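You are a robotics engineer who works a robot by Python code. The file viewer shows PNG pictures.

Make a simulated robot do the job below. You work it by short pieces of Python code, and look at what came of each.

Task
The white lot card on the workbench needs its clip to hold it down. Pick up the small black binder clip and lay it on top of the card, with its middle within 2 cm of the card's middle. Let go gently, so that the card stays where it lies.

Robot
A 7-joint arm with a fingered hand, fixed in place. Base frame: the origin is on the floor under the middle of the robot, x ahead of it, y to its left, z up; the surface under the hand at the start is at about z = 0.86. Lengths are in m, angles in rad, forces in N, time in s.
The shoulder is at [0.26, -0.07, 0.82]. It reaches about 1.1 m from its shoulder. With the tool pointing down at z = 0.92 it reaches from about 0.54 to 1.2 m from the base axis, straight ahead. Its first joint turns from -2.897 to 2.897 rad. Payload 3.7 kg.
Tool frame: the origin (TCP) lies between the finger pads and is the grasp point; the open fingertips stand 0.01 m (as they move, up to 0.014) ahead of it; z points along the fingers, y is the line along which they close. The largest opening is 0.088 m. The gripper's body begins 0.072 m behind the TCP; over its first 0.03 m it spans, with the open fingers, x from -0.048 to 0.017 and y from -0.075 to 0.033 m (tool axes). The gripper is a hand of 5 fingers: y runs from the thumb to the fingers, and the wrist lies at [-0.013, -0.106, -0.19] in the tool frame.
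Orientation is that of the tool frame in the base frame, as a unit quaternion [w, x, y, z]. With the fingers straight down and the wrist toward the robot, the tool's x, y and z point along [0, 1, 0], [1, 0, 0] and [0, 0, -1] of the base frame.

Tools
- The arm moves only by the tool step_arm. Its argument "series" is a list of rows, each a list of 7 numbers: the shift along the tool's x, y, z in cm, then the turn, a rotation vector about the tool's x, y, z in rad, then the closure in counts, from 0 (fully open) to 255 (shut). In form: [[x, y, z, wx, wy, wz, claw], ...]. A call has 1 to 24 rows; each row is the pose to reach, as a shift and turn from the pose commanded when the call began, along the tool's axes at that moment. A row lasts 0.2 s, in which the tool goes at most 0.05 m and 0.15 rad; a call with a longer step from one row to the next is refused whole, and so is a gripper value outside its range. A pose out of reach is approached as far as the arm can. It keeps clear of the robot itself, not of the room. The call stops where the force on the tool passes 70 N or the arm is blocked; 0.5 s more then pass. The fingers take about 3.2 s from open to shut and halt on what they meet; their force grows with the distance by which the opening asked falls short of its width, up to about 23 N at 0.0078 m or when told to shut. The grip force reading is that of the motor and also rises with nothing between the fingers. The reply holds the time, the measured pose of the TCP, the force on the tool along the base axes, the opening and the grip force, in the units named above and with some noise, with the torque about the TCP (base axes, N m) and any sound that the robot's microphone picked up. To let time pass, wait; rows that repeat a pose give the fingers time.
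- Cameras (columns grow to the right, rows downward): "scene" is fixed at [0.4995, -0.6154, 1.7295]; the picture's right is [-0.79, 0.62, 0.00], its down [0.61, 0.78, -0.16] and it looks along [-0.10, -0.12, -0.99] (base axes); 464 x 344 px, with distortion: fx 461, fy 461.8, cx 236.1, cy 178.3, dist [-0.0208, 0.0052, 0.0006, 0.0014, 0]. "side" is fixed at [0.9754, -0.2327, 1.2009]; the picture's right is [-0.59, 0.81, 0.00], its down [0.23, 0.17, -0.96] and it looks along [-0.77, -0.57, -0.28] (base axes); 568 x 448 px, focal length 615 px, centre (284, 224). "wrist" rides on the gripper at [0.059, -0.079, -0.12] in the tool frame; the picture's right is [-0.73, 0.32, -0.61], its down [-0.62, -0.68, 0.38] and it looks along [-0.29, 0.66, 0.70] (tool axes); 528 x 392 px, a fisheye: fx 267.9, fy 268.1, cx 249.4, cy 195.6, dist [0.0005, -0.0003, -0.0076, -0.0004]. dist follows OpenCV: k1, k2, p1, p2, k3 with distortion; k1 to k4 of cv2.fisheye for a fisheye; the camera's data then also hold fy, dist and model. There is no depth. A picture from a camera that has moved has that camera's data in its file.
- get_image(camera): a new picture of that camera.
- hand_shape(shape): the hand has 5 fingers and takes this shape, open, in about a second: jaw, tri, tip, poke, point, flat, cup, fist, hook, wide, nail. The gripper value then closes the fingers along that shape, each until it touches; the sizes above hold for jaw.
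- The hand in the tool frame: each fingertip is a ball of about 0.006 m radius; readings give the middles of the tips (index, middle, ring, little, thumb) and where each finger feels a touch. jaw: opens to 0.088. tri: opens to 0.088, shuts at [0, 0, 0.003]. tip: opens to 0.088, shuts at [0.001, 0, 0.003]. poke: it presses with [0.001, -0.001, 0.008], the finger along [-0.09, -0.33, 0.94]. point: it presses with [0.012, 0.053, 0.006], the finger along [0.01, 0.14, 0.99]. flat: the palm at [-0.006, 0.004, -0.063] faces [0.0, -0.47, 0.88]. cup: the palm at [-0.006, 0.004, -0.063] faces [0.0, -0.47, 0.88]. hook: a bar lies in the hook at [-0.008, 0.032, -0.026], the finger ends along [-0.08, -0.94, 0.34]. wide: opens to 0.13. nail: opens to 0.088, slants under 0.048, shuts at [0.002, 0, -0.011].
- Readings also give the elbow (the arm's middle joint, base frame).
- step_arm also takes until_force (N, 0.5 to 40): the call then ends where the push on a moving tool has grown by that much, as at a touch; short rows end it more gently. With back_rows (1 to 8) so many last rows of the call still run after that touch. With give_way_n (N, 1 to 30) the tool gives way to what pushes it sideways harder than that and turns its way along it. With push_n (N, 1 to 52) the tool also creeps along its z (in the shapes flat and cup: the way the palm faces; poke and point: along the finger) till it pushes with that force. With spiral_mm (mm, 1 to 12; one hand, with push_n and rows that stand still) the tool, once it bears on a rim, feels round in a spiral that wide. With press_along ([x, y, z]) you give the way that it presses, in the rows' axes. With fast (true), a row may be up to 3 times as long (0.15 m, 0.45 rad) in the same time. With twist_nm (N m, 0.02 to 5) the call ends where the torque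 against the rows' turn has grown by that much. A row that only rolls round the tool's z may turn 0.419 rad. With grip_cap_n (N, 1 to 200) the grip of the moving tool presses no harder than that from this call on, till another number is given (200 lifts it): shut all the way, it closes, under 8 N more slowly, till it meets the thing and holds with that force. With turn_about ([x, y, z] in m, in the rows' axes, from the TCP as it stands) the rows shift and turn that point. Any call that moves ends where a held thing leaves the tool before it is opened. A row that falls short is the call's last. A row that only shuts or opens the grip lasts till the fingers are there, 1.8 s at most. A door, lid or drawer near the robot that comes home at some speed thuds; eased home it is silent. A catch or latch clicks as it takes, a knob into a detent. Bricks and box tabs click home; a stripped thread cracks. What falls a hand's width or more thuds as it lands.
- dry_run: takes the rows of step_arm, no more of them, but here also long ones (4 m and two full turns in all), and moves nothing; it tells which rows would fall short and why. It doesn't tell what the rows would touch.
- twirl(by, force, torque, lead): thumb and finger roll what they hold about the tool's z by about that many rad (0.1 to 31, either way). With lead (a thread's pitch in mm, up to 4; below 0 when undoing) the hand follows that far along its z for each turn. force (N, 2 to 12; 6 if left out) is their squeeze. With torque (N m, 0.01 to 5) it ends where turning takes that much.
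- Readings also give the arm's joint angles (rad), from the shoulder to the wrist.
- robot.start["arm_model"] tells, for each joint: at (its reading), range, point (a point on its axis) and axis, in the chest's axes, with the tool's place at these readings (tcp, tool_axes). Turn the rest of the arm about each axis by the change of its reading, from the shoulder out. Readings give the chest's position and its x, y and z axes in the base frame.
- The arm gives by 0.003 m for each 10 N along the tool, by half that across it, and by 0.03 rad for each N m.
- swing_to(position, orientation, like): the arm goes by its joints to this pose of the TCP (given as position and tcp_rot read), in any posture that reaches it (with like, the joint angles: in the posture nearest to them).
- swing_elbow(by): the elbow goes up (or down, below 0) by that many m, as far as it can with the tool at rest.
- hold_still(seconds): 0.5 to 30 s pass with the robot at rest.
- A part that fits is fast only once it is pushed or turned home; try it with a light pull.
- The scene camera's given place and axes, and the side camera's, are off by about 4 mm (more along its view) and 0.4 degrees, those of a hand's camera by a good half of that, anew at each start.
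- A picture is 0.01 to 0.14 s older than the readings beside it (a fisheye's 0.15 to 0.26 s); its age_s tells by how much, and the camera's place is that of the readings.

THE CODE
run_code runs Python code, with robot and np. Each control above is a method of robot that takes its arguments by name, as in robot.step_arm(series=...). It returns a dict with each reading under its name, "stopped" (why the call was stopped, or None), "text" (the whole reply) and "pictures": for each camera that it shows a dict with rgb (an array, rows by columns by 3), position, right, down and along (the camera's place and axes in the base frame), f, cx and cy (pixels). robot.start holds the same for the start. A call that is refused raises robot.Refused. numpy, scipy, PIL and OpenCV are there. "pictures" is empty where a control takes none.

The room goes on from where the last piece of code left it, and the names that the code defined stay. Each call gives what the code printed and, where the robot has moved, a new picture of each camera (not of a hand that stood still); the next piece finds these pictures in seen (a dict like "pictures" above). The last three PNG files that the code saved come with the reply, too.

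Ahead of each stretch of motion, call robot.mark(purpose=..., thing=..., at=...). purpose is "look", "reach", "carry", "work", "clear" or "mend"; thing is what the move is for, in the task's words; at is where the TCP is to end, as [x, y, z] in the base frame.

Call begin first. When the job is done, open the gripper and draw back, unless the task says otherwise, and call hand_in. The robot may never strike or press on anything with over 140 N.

Request:
begin()

```text
The code runs in /workdir/runs/start0.
clock: 0.0
position: [0.2638, -0.5022, 1.1181]
tcp_rot: [0.0, 0.707, 0.707, 0.001]
wrist_force: [-0.2, -1.2, -0.1]
wrist_torque: [0.0, -0.01, 0.01]
gripper_width: 0.0877
finger_force: 0.0
shape: jaw
fingertips: [[0.0052, 0.0487, 0.0023], [-0.0091, 0.05, 0.0028], [-0.023, 0.0495, -0.0002], [-0.0359, 0.048, -0.0158], [-0.0002, -0.0503, 0.0009]]
joint angles: [-0.291, -0.873, -1.042, 1.623, -0.302, 1.494, -0.81]
elbow: [-0.0591, -0.203, 1.1353]
chest position: [0.2607, -0.0014, 0.8194]
chest axes: [[1.0, 0.0, -0.0004], [0.0, 1.0, 0.001], [0.0004, -0.001, 1.0]]
at 0 s; pictures: scene, wrist, side
```

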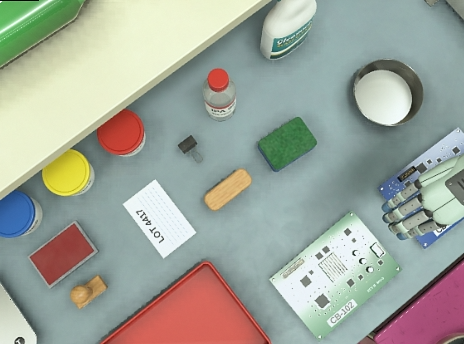

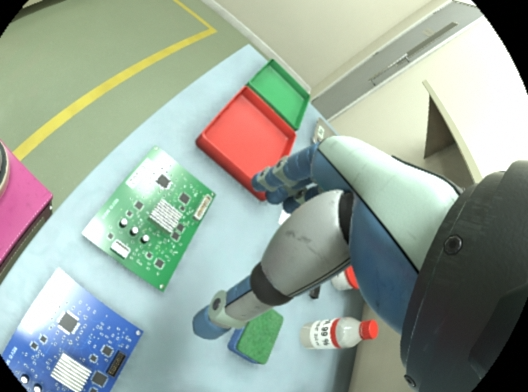

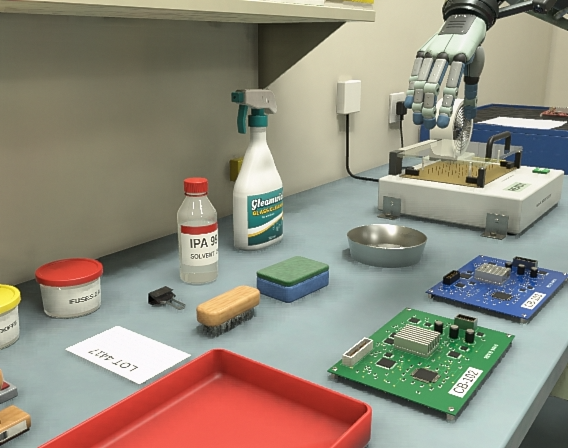

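```python
import cv2, json
from PIL import Image
print(robot.start.keys())
print(robot.start['text'])
print(robot.start['arm_model'])
P=robot.start['pictures']
for k,v in P.items():
    print(k,{a:b for a,b in v.items() if a!='rgb'})
def crop(p,box,s,name):
    im=Image.fromarray(np.asarray(p['rgb']).astype('uint8')).crop(box)
    im=im.resize((im.width*s,im.height*s),Image.BICUBIC); im.save(name)
crop(P['scene'],(160,115,230,185),12,'a.png')
crop(P['side'],(130,265,210,325),12,'b.png')
crop(P['scene'],(0,0,464,344),3,'c.png')
```

```text
dict_keys(['stopped', 'text', 'clock', 'position', 'tcp_rot', 'wrist_force', 'wrist_torque', 'gripper_width', 'finger_force', 'shape', 'fingertips', 'joint angles', 'elbow', 'chest position', 'chest axes', 'pictures', 'arm_model'])
clock: 0.0
position: [0.2638, -0.5022, 1.1181]
tcp_rot: [0.0, 0.707, 0.707, 0.001]
wrist_force: [-0.2, -1.2, -0.1]
wrist_torque: [0.0, -0.01, 0.01]
gripper_width: 0.0877
finger_force: 0.0
shape: jaw
fingertips: [[0.0052, 0.0487, 0.0023], [-0.0091, 0.05, 0.0028], [-0.023, 0.0495, -0.0002], [-0.0359, 0.048, -0.0158], [-0.0002, -0.0503, 0.0009]]
joint angles: [-0.291, -0.873, -1.042, 1.623, -0.302, 1.494, -0.81]
elbow: [-0.0591, -0.203, 1.1353]
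chest position: [0.2607, -0.0014, 0.8194]
chest axes: [[1.0, 0.0, -0.0004], [0.0, 1.0, 0.001], [0.0004, -0.001, 1.0]]
{'at': [-0.29077, -0.87336, -1.04249, 1.62228, -0.30124, 1.494, -0.80931], 'range': [[-2.86234, 2.86234], [-1.46608, 2.05949], [-2.56563, 2.56563], [0.03491, 2.56563], [-2.86234, 2.86234], [-2.00713, 2.00713], [-3.00197, 3.00197]], 'point': [[-0.0002, -0.0693, -0.1595], [-0.0003, -0.0691, 0.0005], [-0.1031, -0.0998, 0.0904], [-0.3195, -0.2021, 0.3163], [-0.2703, -0.3084, 0.3907], [-0.103, -0.5114, 0.4902], [-0.0608, -0.5115, 0.4344]], 'axis': [[0.0004, -0.001, -1.0], [-0.2868, 0.958, -0.0011], [-0.7345, -0.2191, 0.6422], [0.3866, 0.6427, 0.6614], [0.5948, -0.7219, 0.3537], [0.5783, 0.6899, 0.4355], [0.6023, -0.0011, -0.7982]], 'slides': [False, False, False, False, False, False, False], 'tcp': [0.003, -0.499, 0.3005], 'tool_axes': [[0.0007, 1.0, -0.0008], [1.0, -0.0007, 0.0006], [0.0006, -0.0008, -1.0]]}
scene {'position': array([ 0.4995, -0.6154,  1.7295]), 'right': array([-0.7865,  0.6176,  0.    ]), 'down': array([ 0.6101,  0.7768, -0.1563]), 'along': array([-0.0965, -0.1229, -0.9877]), 'f': 461.0, 'cx': 236.1, 'cy': 178.3, 'fy': 461.8, 'dist': array([-0.0208,  0.0052,  0.0006,  0.0014,  0.    ]), 'model': 'radial', 'age_s': 0.097}
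wrist {'position': array([ 0.1836, -0.4431,  1.2388]), 'right': array([ 0.3228, -0.7261,  0.6071]), 'down': array([-0.6822, -0.6232, -0.3826]), 'along': array([ 0.6561, -0.2907, -0.6965]), 'f': 267.9, 'cx': 249.4, 'cy': 195.6, 'fy': 268.1, 'dist': array([ 0.0005, -0.0003, -0.0076, -0.0004]), 'model': 'fisheye', 'age_s': 0.182}
side {'position': array([ 0.9754, -0.2327,  1.2009]), 'right': array([-0.5928,  0.8053,  0.    ]), 'down': array([ 0.2295,  0.1689, -0.9585]), 'along': array([-0.7719, -0.5683, -0.2849]), 'f': 615.4, 'cx': 284.0, 'cy': 224.0, 'age_s': 0.078}
at 0 s; pictures: a.png, b.png, c.png
```

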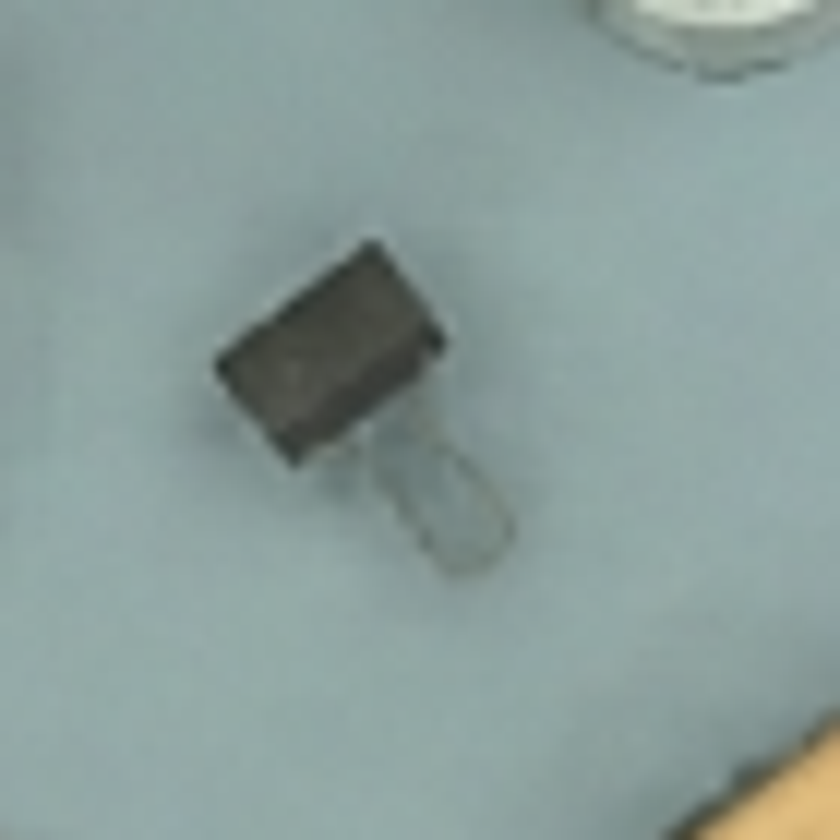

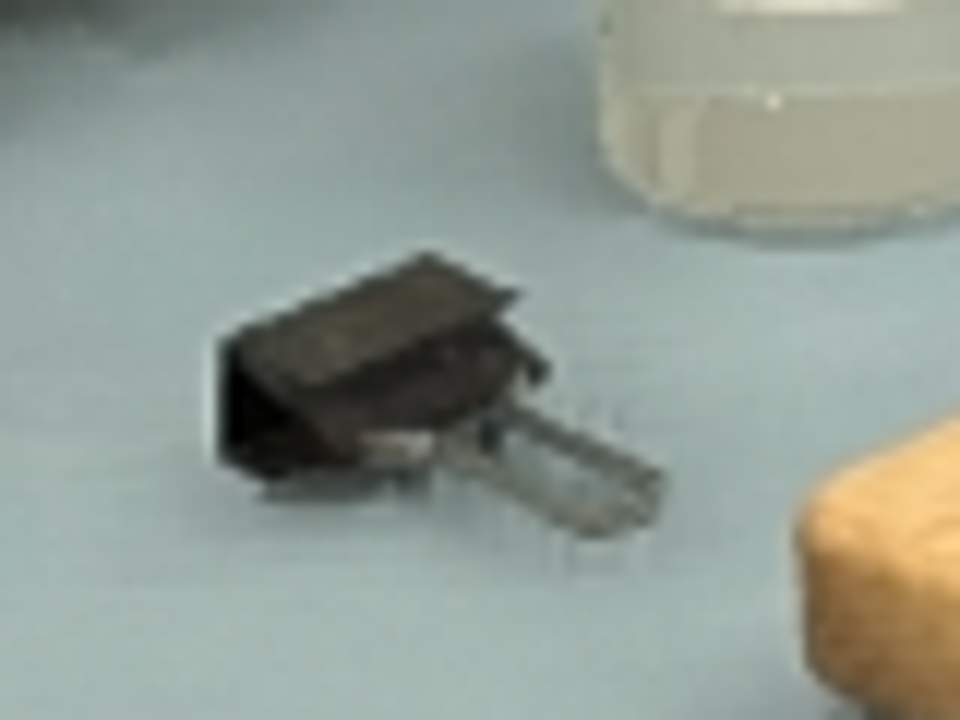

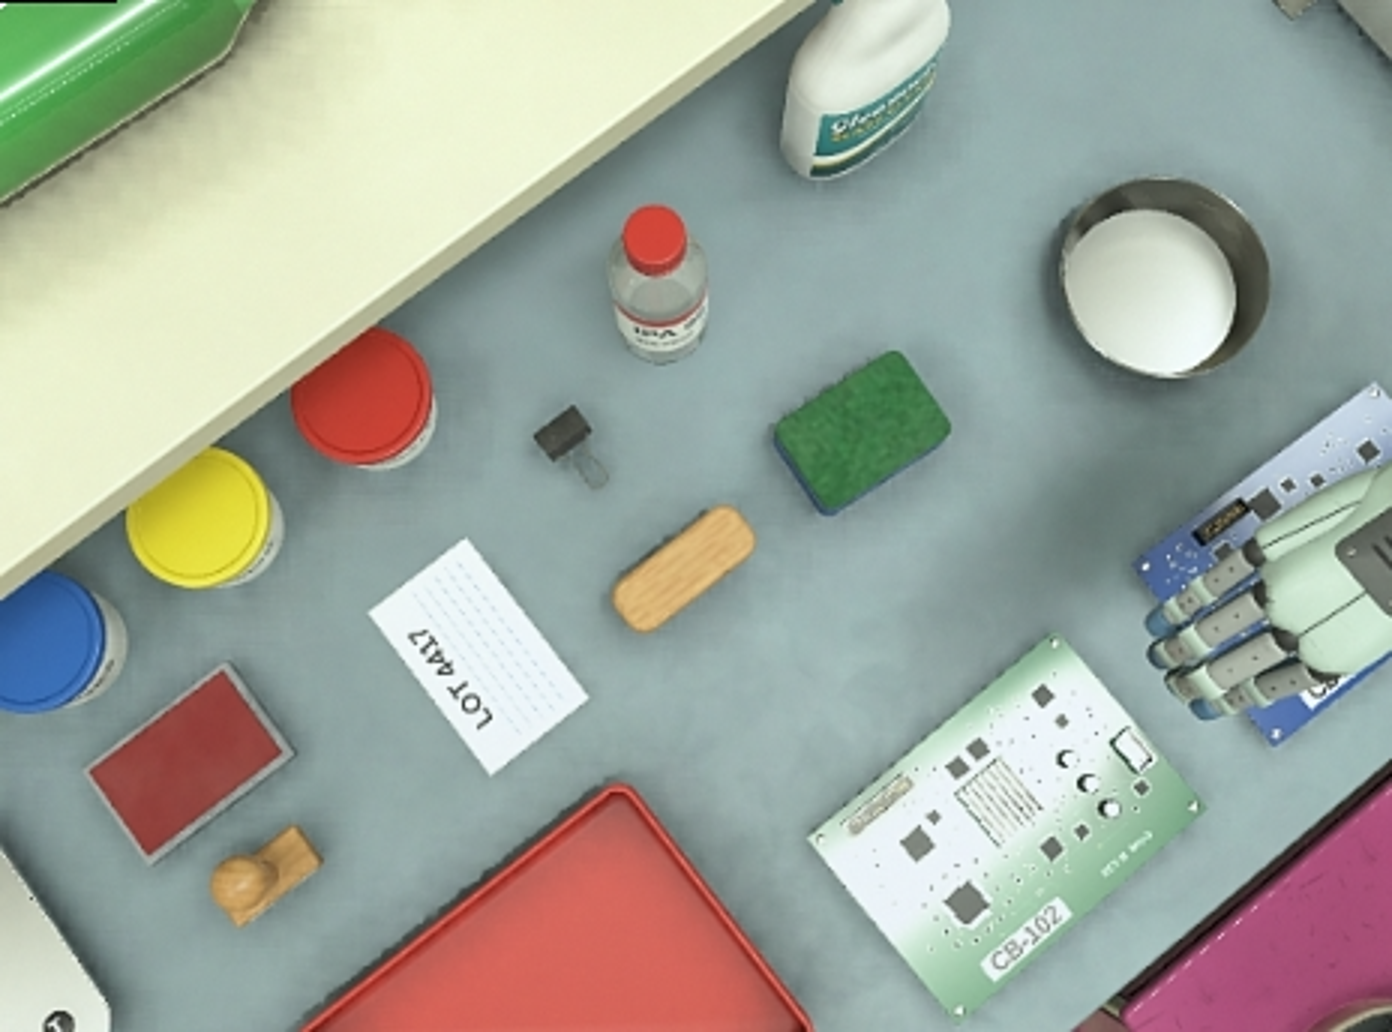

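```python
def Rc(p): return np.array([p['right'],p['down'],p['along']])
def K(p): return np.array([[p['f'],0,p['cx']],[0,p.get('fy',p['f']),p['cy']],[0,0,1.]])
def ray(p,uv):
    uv=np.array(uv,float).reshape(1,1,2)
    m=p.get('model')
    if m=='fisheye': n=cv2.fisheye.undistortPoints(uv,K(p),np.array(p['dist'],float))
    elif 'dist' in p: n=cv2.undistortPoints(uv,K(p),np.array(p['dist'],float))
    else: n=cv2.undistortPoints(uv,K(p),None)
    d=Rc(p).T@np.r_[n.ravel(),1]; return np.array(p['position']),d/np.linalg.norm(d)
def proj(p,X):
    X=np.atleast_2d(X); c=(X-p['position'])@Rc(p).T
    if p.get('model')=='fisheye': u,_=cv2.fisheye.projectPoints(c.reshape(-1,1,3),np.zeros(3),np.zeros(3),K(p),np.array(p['dist'],float))
    else: u,_=cv2.projectPoints(c,np.zeros(3),np.zeros(3),K(p),np.array(p.get('dist',np.zeros(5)),float))
    return u.reshape(-1,2)
def onz(p,uv,z):
    o,d=ray(p,uv); return o+d*(z-o[2])/d[2]
def tri(*a):
    A=np.zeros((3,3));b=np.zeros(3);rs=[]
    for p,uv in a:
        o,d=ray(p,uv);M=np.eye(3)-np.outer(d,d);A+=M;b+=M@o;rs.append((o,M))
    X=np.linalg.solve(A,b); return X.round(4),[round(float(np.linalg.norm(M@(X-o))),4) for o,M in rs]
def avg(cam,n=8):
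    ps=[robot.get_image(camera=cam)['pictures'][cam] for i in range(n)]
    p=dict(ps[0]);p['rgb']=np.mean([q['rgb'] for q in ps],0);return p
S=avg('scene');D=avg('side');W=avg('wrist')
crop(S,(110,170,210,270),10,'a.png')
crop(D,(55,315,205,395),8,'b.png')
crop(D,(0,0,568,448),2,'c.png')
```

```text
at 0 s; pictures: a.png, b.png, c.png
```

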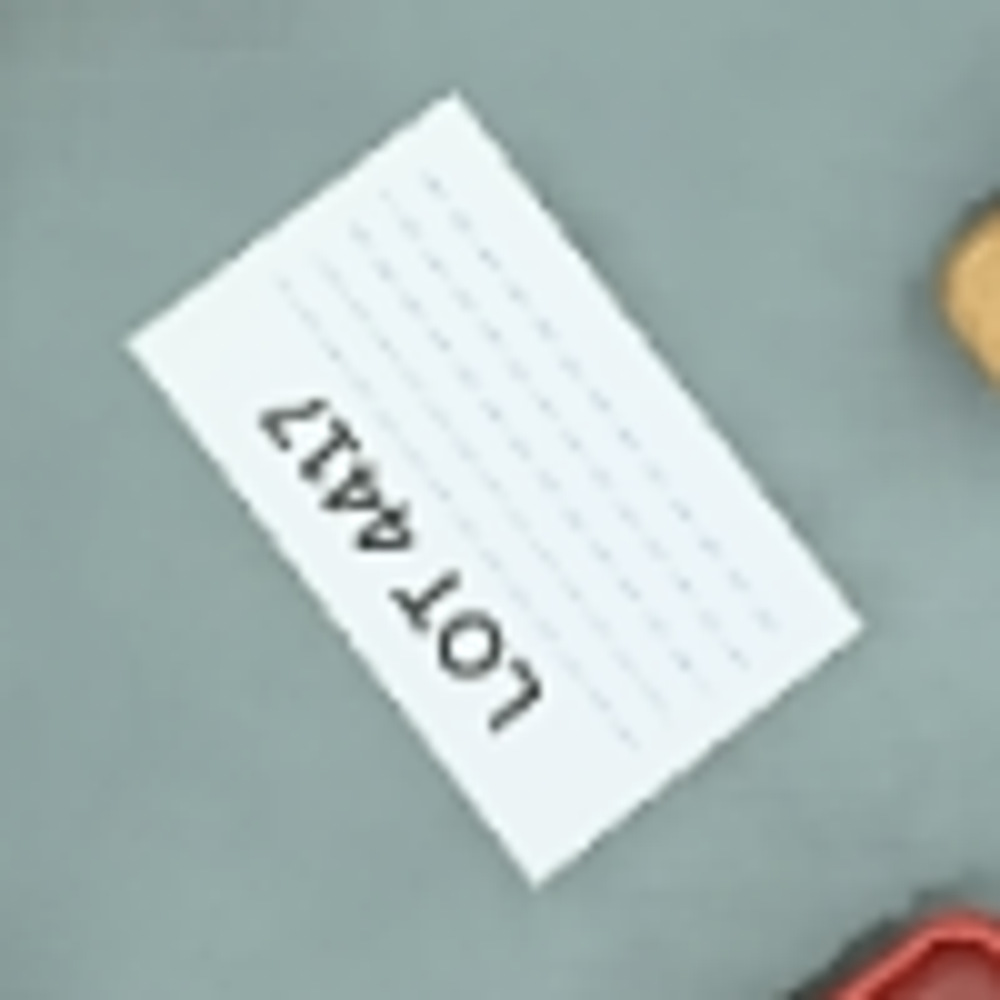

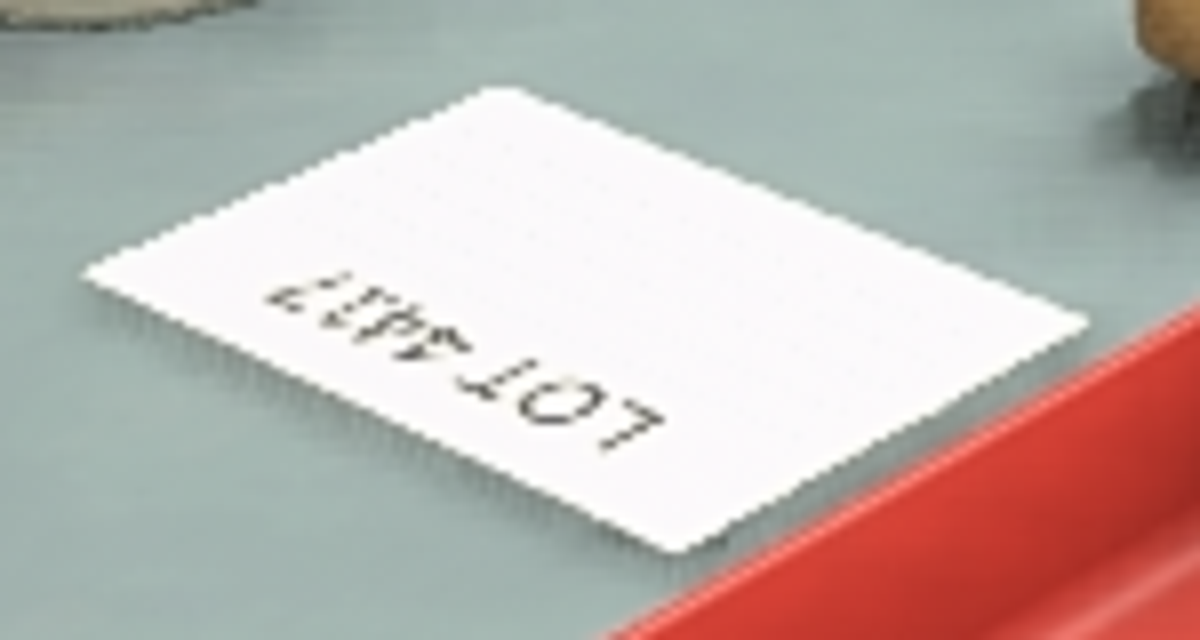

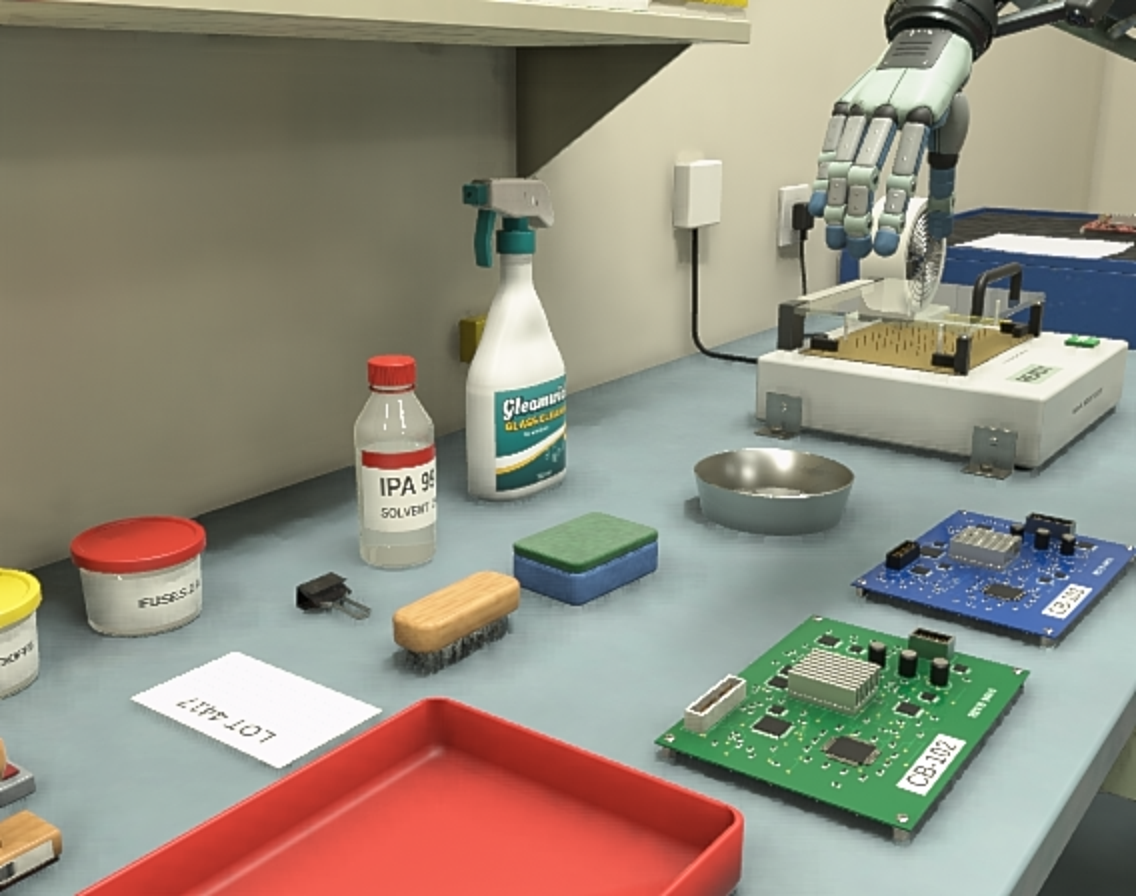

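```python
def px(box,s,x,y): return (box[0]+x/s-0.5,box[1]+y/s-0.5)
cs=[px((110,170),10,*a) for a in [(455,88),(123,344),(535,890),(866,625)]]
cd=[px((55,315),8,*a) for a in [(500,81),(76,274),(678,557),(1094,321)]]
C=[]
for a,b in zip(cs,cd):
    r=tri((S,a),(D,b));print(r,onz(S,a,0.86).round(4),onz(D,b,0.86).round(4));C.append(r[0])
C=np.array(C);print(C.mean(0),np.linalg.norm(C-np.roll(C,1,0),axis=1))
print('clip')
for a,b in [((373,238),(428,252)),((213,367),(222,340)),((280,440),(308,391)),((435,315),(523,292)),((490,565),(635,520)),((447,347),(548,375))]:
    print(tri((S,px((160,115),12,*a)),(D,px((130,265),12,*b))))
print('bottle cap',tri((S,px((0,0),3,654,233)),(D,px((0,0),2,392,361))))
print('red tub',tri((S,px((0,0),3,362,395)),(D,px((0,0),2,138,540))))
print('brush',tri((S,px((0,0),3,684,567)),(D,px((0,0),2,457,598))))
print('sponge',tri((S,px((0,0),3,862,430)),(D,px((0,0),2,586,538))))
print('tray',tri((S,px((0,0),3,618,787)),(D,px((0,0),2,435,700))))
print('pcb',tri((S,px((0,0),3,1055,632)),(D,px((0,0),2,813,616))),tri((S,px((0,0),3,808,836)),(D,px((0,0),2,656,742))),tri((S,px((0,0),3,1207,805)),(D,px((0,0),2,1030,671))))
# shelf edge
for z in (1.25,1.28,1.3,1.32,1.35):
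    print(z,onz(S,px((0,0),3,0,595),z).round(3),onz(S,px((0,0),3,815,0),z).round(3),onz(D,px((0,0),2,750,42),z).round(3),onz(D,px((0,0),2,100,0),z).round(3))
crop(S,(160,115,230,185),12,'a.png')
crop(D,(130,265,210,325),12,'b.png')
crop(W,(0,0,528,392),2,'c.png')
```

```text
(array([ 0.5353, -0.8179,  0.8614]), [0.0016, 0.0016]) [ 0.5365 -0.8194  0.86  ] [ 0.5327 -0.8188  0.86  ]
(array([ 0.6132, -0.8169,  0.8618]), [0.0025, 0.0025]) [ 0.6154 -0.819   0.86  ] [ 0.6101 -0.8174  0.86  ]
(array([ 0.613 , -0.6875,  0.8618]), [0.002, 0.002]) [ 0.6148 -0.689   0.86  ] [ 0.61   -0.6881  0.86  ]
(array([ 0.5354, -0.6887,  0.8613]), [0.0015, 0.0015]) [ 0.5365 -0.6899  0.86  ] [ 0.5329 -0.6891  0.86  ]
[ 0.574225 -0.75275   0.861575] [0.12920008 0.07790745 0.12940015 0.07761089]
clip
(array([ 0.4309, -0.8413,  0.8738]), [0.0013, 0.0013])
(array([ 0.4635, -0.8401,  0.8742]), [0.0015, 0.0015])
(array([ 0.4628, -0.8255,  0.8714]), [0.0005, 0.0005])
(array([ 0.4308, -0.8256,  0.8726]), [0.0012, 0.0012])
(array([ 0.4478, -0.7909,  0.8595]), [0.001, 0.001])
(array([ 0.4314, -0.8222,  0.8634]), [0.0017, 0.0017])
bottle cap (array([ 0.3484, -0.8554,  1.0078]), [0.0013, 0.0013])
red tub (array([ 0.5313, -0.9156,  0.9118]), [0.0018, 0.0018])
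brush (array([ 0.4412, -0.7142,  0.8904]), [0.0006, 0.0006])
sponge (array([ 0.3011, -0.7141,  0.888 ]), [0.0001, 0.0001])
tray (array([ 0.5527, -0.6331,  0.8927]), [0.002, 0.002])
pcb (array([ 0.2833, -0.5428,  0.8667]), [0.0009, 0.0009]) (array([ 0.482 , -0.5397,  0.8671]), [0.0007, 0.0007]) (array([ 0.2786, -0.4044,  0.8666]), [0.0012, 0.0012])
1.25 [ 0.662 -0.813  1.25 ] [ 0.296 -0.811  1.25 ] [-0.457 -1.007  1.25 ] [ 0.498 -0.943  1.25 ]
1.28 [ 0.651 -0.8    1.28 ] [ 0.309 -0.799  1.28 ] [-1.332 -1.481  1.28 ] [ 0.206 -1.377  1.28 ]
1.3 [ 0.645 -0.792  1.3  ] [ 0.317 -0.79   1.3  ] [-1.915 -1.796  1.3  ] [ 0.012 -1.666  1.3  ]
1.32 [ 0.638 -0.784  1.32 ] [ 0.326 -0.782  1.32 ] [-2.498 -2.112  1.32 ] [-0.183 -1.955  1.32 ]
1.35 [ 0.628 -0.772  1.35 ] [ 0.338 -0.77   1.35 ] [-3.373 -2.585  1.35 ] [-0.474 -2.389  1.35 ]
at 0 s; pictures: a.png, b.png, c.png
```

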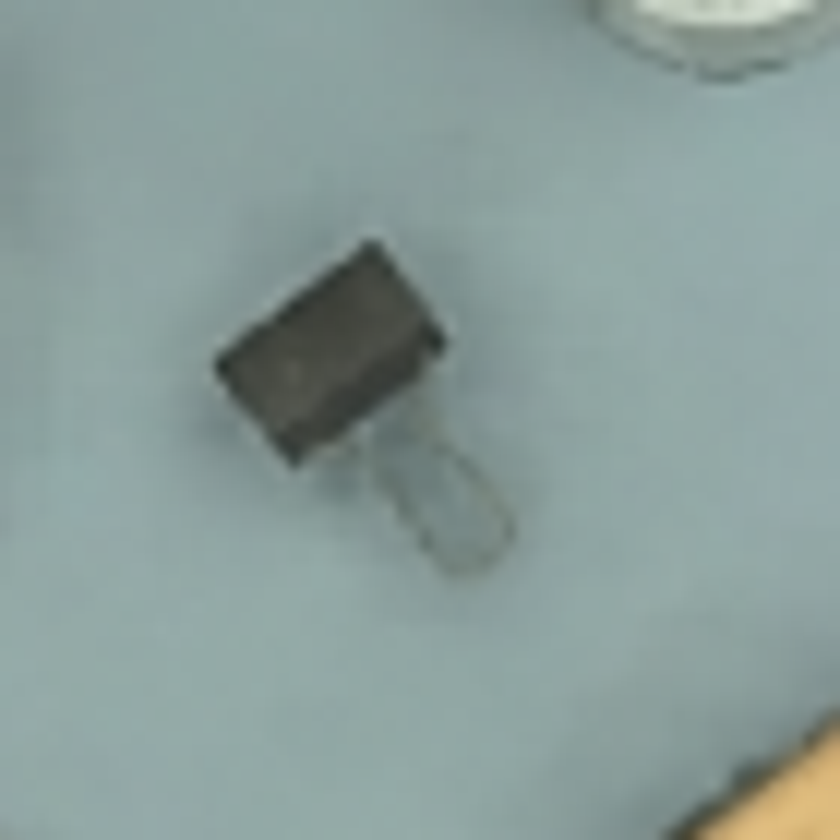

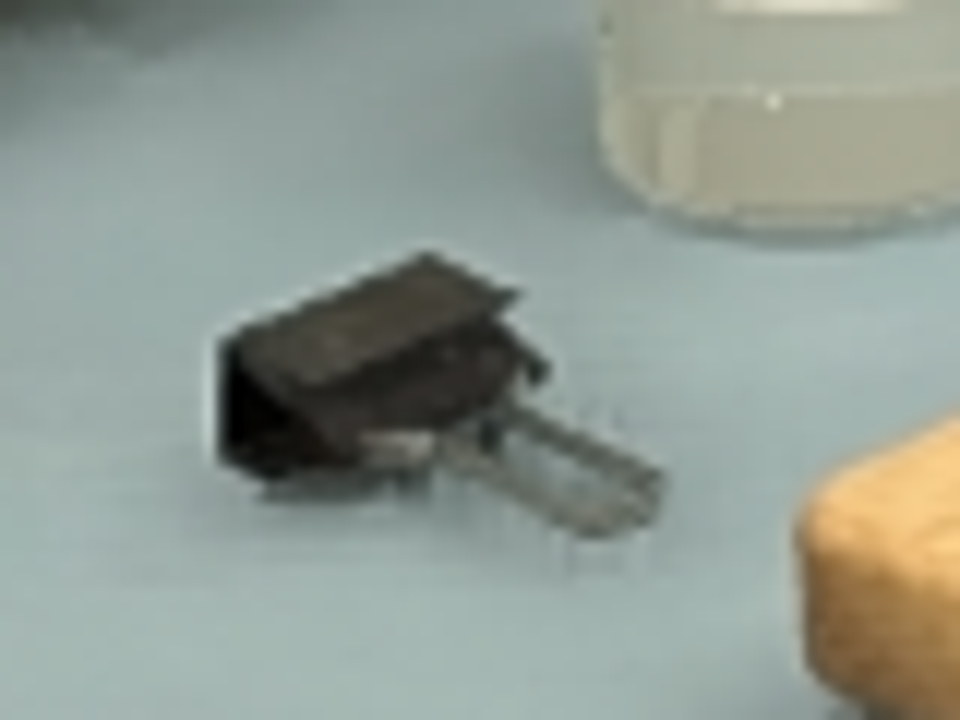

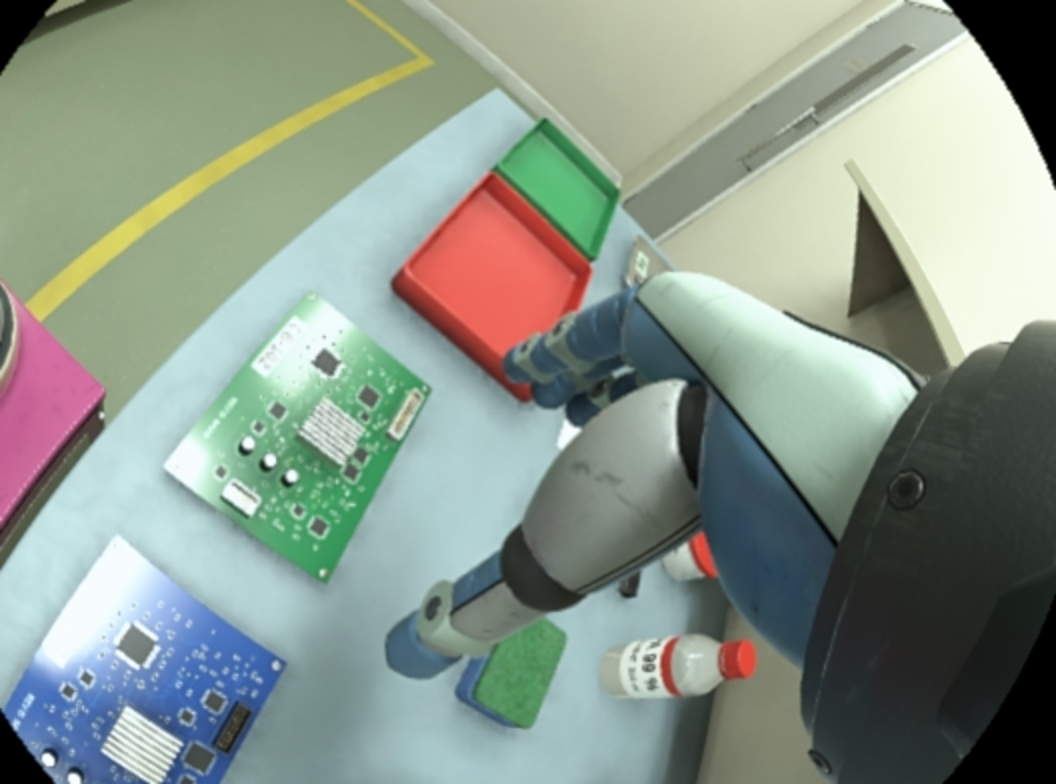

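```python
from scipy.spatial.transform import Rotation as Rot, Slerp
def Rq(q): return Rot.from_quat([q[1],q[2],q[3],q[0]]).as_matrix()
cmd_p=np.array(robot.start['position']);cmd_R=Rq(robot.start['tcp_rot'])
Rdown=np.array([[0,1,0],[1,0,0],[0,0,-1.]]).T
Rg=Rot.from_rotvec([-np.radians(32),0,0]).as_matrix()@Rdown
print(Rg.round(3))
G=np.array([0.447,-0.833,0.870])
print('wrist',G+Rg@[-0.013,-0.106,-0.19],'cam',G+Rg@[0.059,-0.079,-0.12])
def rows(poses):
    return [list(map(float,np.r_[100*cmd_R.T@(p-cmd_p),Rot.from_matrix(cmd_R.T@R).as_rotvec(),c])) for p,R,c in poses]
H=G-0.055*Rg[:,2]
print(robot.dry_run(series=rows([(H,Rg,100),(G,Rg,100),(G+[0,0,0.05],Rg,100),(np.array([0.574,-0.76,0.92]),Rg,100),(np.array([0.574,-0.76,0.871]),Rg,100)]))['text'])
robot.mark(purpose='reach',thing='small black binder clip',at=G.tolist())
r=robot.hand_shape(shape='tip');print(r['text'])
```

```text
[[ 0.     1.     0.   ]
 [ 0.848  0.    -0.53 ]
 [-0.53   0.    -0.848]]
wrist [ 0.341      -0.74333997  1.03801809] cam [ 0.368      -0.71937485  0.94050053]
every row is in reach
fingertips at the last pose, as now bent (base frame): [[0.622, -0.755, 0.868], [0.623, -0.768, 0.875], [0.623, -0.778, 0.885], [0.621, -0.78, 0.905], [0.523, -0.759, 0.872]]
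clock: 0.9
position: [0.2641, -0.502, 1.1182]
tcp_rot: [0.0, 0.707, 0.707, 0.001]
wrist_force: [-0.3, 0.0, -0.2]
wrist_torque: [0.01, -0.03, 0.0]
gripper_width: 0.086
finger_force: 0.0
shape: tip
fingertips: [[0.001, 0.0476, 0.0022], [-0.0085, -0.0024, -0.0351], [-0.0207, -0.0058, -0.0418], [-0.0309, -0.0072, -0.0474], [-0.0002, -0.0503, 0.0009]]
joint angles: [-0.291, -0.873, -1.042, 1.623, -0.3, 1.494, -0.808]
elbow: [-0.0591, -0.203, 1.1353]
chest position: [0.2607, -0.0014, 0.8194]
chest axes: [[1.0, 0.0, -0.0004], [0.0, 1.0, 0.001], [0.0004, -0.001, 1.0]]
at 1 s; pictures: scene, wrist, side
```

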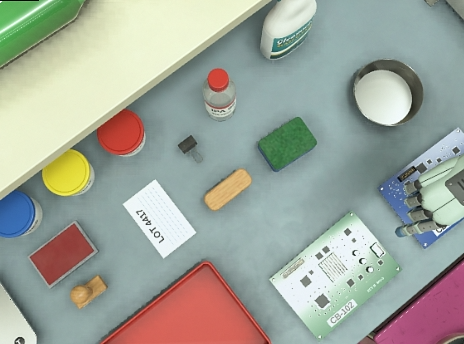

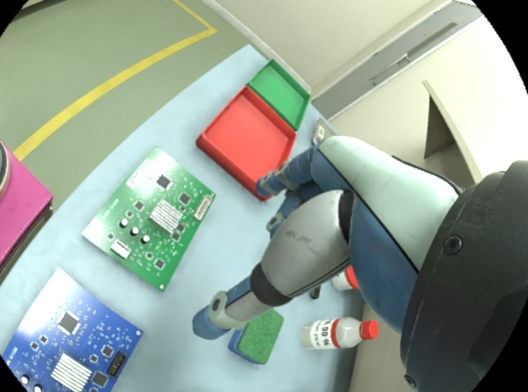

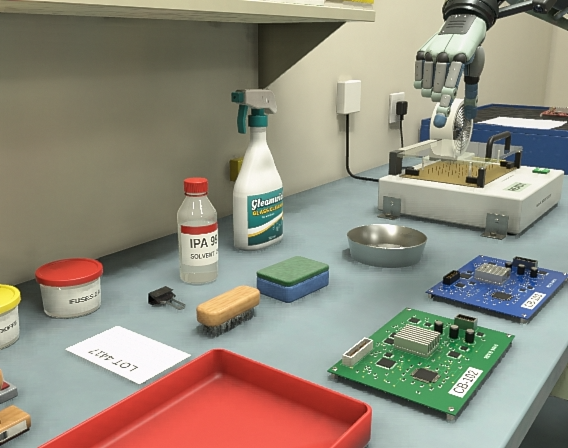

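```python
def go(poses,**k):
    global cmd_p,cmd_R
    r=robot.step_arm(series=rows(poses),**k)
    if r['stopped']: cmd_p=np.array(r['position']);cmd_R=Rq(r['tcp_rot'])
    else: cmd_p=np.array(poses[-1][0]);cmd_R=poses[-1][1]
    print(r['text']);return r
def ease(n): t=np.arange(1,n+1)/n; return 0.5-0.5*np.cos(np.pi*t)
def bez(pts,s):
    pts=np.array(pts,float);tt=np.linspace(0,1,200);cur=[]
    for t in tt:
        q=pts
        while len(q)>1:q=q[:-1]*(1-t)+q[1:]*t
        cur.append(q[0])
    cur=np.array(cur);L=np.r_[0,np.cumsum(np.linalg.norm(np.diff(cur,axis=0),axis=1))]
    return np.array([np.interp(s*L[-1],L,cur[:,i]) for i in range(3)]).T
def tips(r): return np.array(r['position'])+np.array(r['fingertips'])@Rq(r['tcp_rot']).T
H=G-0.05*Rg[:,2]
s=ease(16);path=bez([cmd_p,H-0.12*Rg[:,2]+[0,0.03,0],H],s)
sl=Slerp([0,1],Rot.from_matrix([cmd_R,Rg]))
poses=[(p,sl(min(1,a*1.15)).as_matrix(),95*min(1,a*1.15)) for p,a in zip(path,s)]
robot.mark(purpose='reach',thing='small black binder clip',at=G.tolist())
r=go(poses);print(tips(r).round(4))
S1=avg('scene');D1=avg('side');W1=avg('wrist')
def show(p,box,s,name,pts=()):
    im=np.array(Image.fromarray(np.asarray(p['rgb']).astype('uint8')).crop(box).resize(((box[2]-box[0])*s,(box[3]-box[1])*s),Image.BICUBIC))
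    for X,col in pts:
        for u in proj(p,np.array(X,float)):
            cv2.circle(im,(int((u[0]+.5-box[0])*s),int((u[1]+.5-box[1])*s)),4,col,-1)
    Image.fromarray(im).save(name)
clip=np.array([[0.4309,-0.8413,0.8738],[0.4635,-0.8401,0.8742],[0.4628,-0.8255,0.872],[0.4308,-0.8256,0.8726],[0.4478,-0.7909,0.861]])
pts=[(tips(r)[[0,4]],(255,255,0)),(clip,(255,0,0)),(C,(255,0,255))]
show(S1,(140,100,260,200),8,'a.png',pts);show(D1,(110,210,260,330),7,'b.png',pts);show(W1,(100,80,380,392),4,'c.png',pts)
```

```text
clock: 5.1
position: [0.4478, -0.8038, 0.9145]
tcp_rot: [0.196, 0.68, 0.678, -0.197]
wrist_force: [-0.7, -0.9, 0.2]
wrist_torque: [-0.01, 0.01, -0.02]
gripper_width: 0.0586
finger_force: 0.0
shape: tip
fingertips: [[0.0002, 0.034, 0.0041], [-0.0079, -0.003, -0.0386], [-0.0211, -0.0059, -0.0453], [-0.0295, -0.0071, -0.0524], [0.0001, -0.0344, 0.0031]]
joint angles: [-0.925, -0.99, -1.648, 1.511, -0.853, 0.717, -0.991]
elbow: [0.0562, -0.4058, 1.073]
joints allow a turn about the tool's z of: [0.698, -2.269]
chest position: [0.2609, -0.0018, 0.8193]
chest axes: [[1.0, 0.0, -0.0005], [0.0, 1.0, 0.0016], [0.0005, -0.0016, 1.0]]
[[ 0.4818 -0.8059  0.9109]
 [ 0.4449 -0.7899  0.9514]
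 [ 0.4419 -0.7974  0.9641]
 [ 0.4407 -0.8007  0.9746]
 [ 0.4134 -0.8053  0.9118]]
at 5 s; pictures: scene, wrist, side, a.png, b.png, c.png
```

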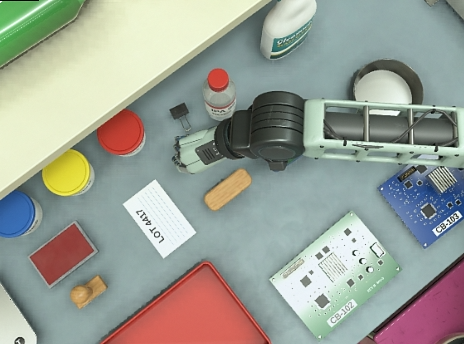

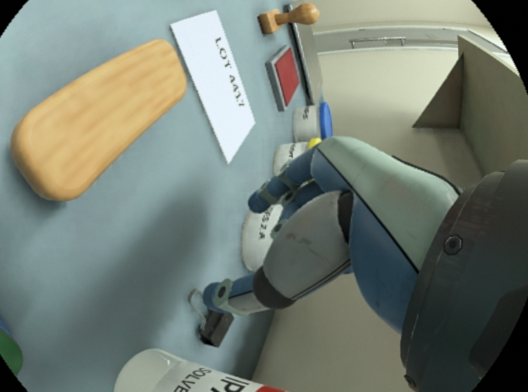

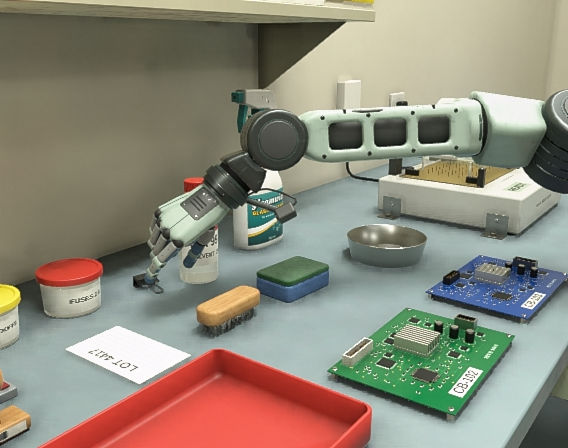

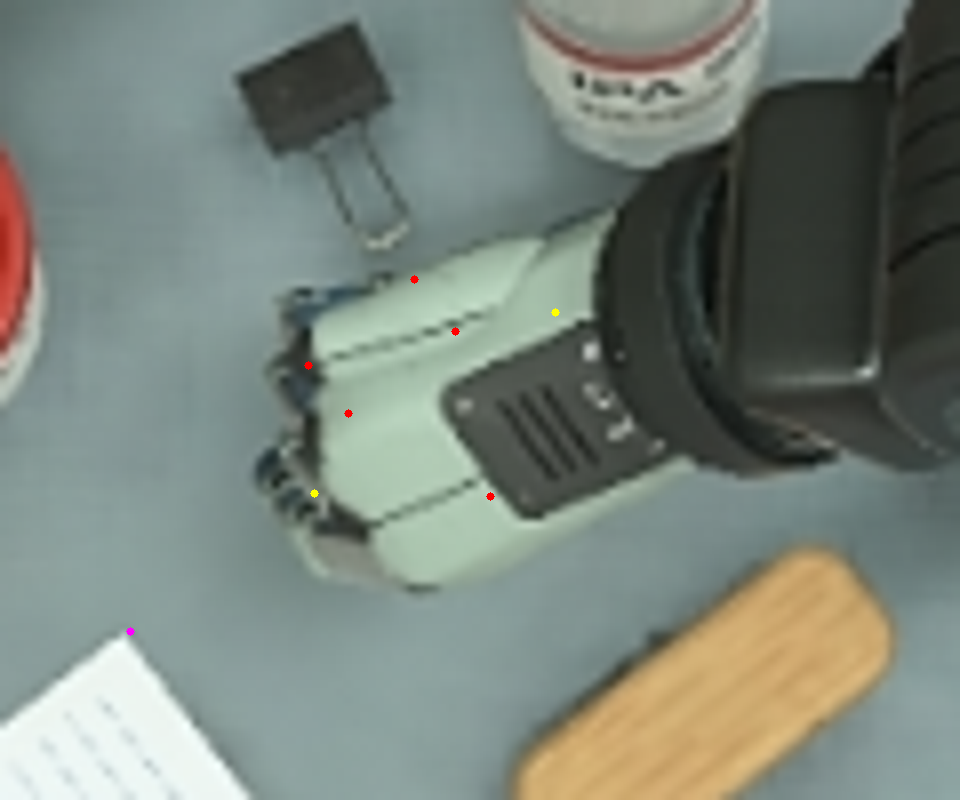

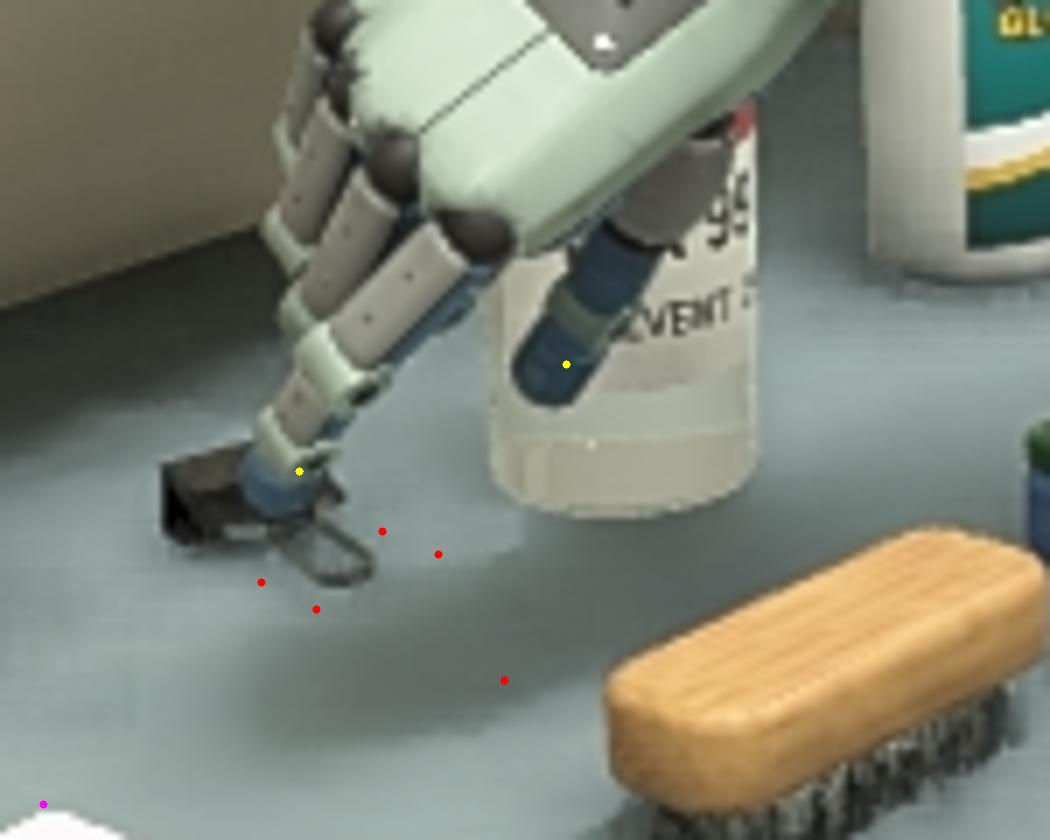

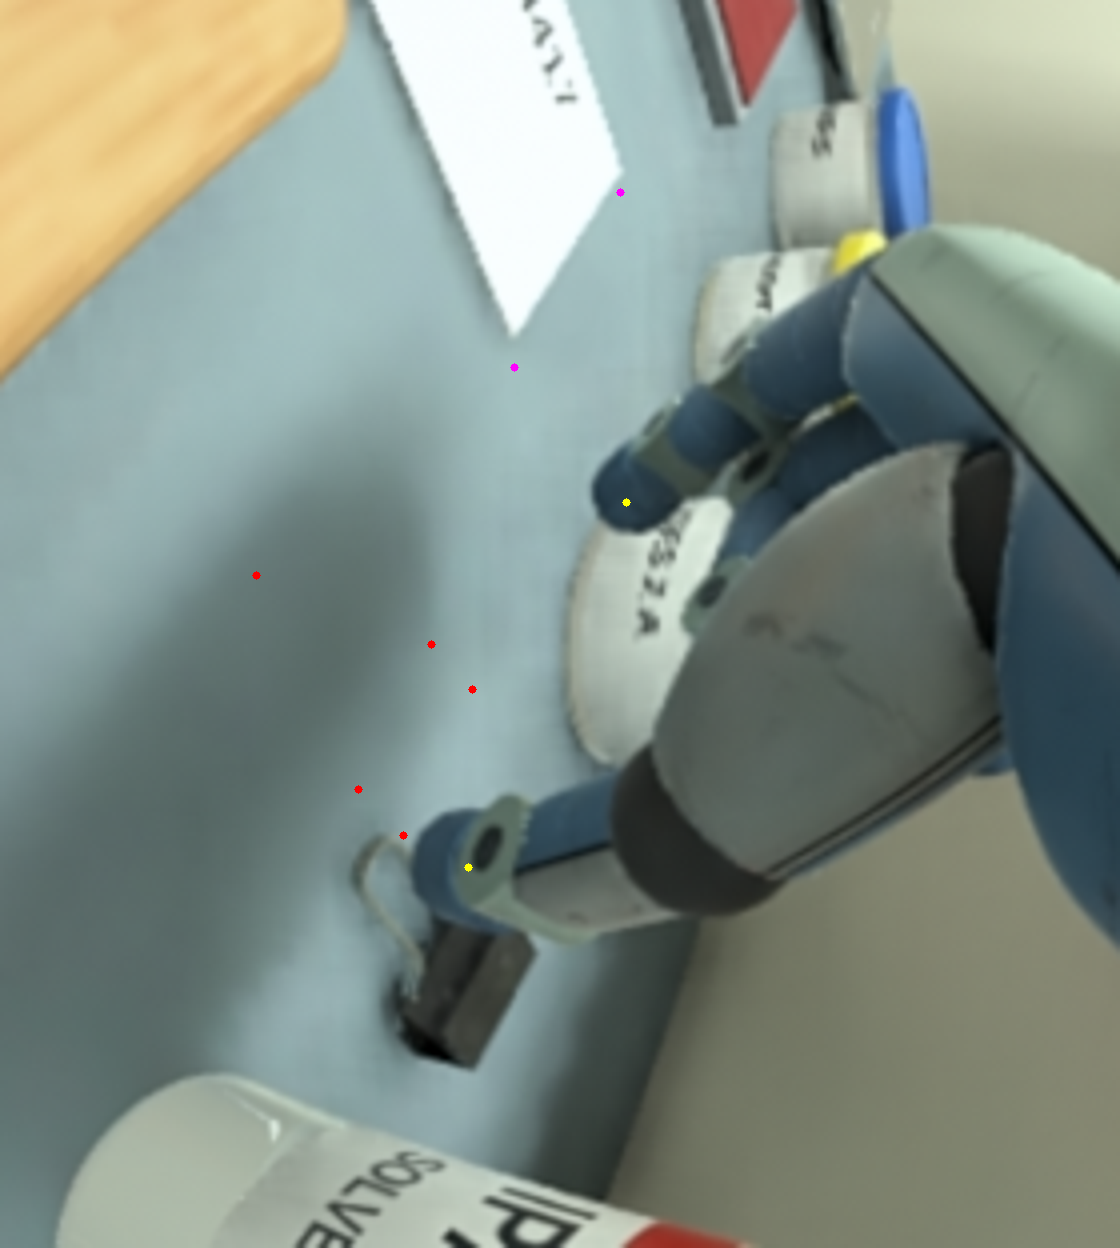

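```python
S2=avg('scene');D2=avg('side');W2=avg('wrist')
print(np.abs(S2['rgb']-S1['rgb'])[95:135,160:200].max())
print({a:b for a,b in W2.items() if a!='rgb'})
show(S2,(155,90,205,140),18,'a.png');show(D2,(120,260,180,305),18,'b.png');show(W2,(175,275,255,355),12,'c.png')
```

```text
1.5
{'position': array([ 0.3681, -0.6905,  0.9842]), 'right': array([ 0.3234, -0.2915,  0.9002]), 'down': array([-0.6821, -0.7312,  0.0083]), 'along': array([ 0.656 , -0.6167, -0.4352]), 'f': 267.9, 'cx': 249.4, 'cy': 195.6, 'fy': 268.1, 'dist': array([ 0.0005, -0.0003, -0.0076, -0.0004]), 'model': 'fisheye', 'age_s': 0.203}
at 5 s; pictures: a.png, b.png, c.png
```

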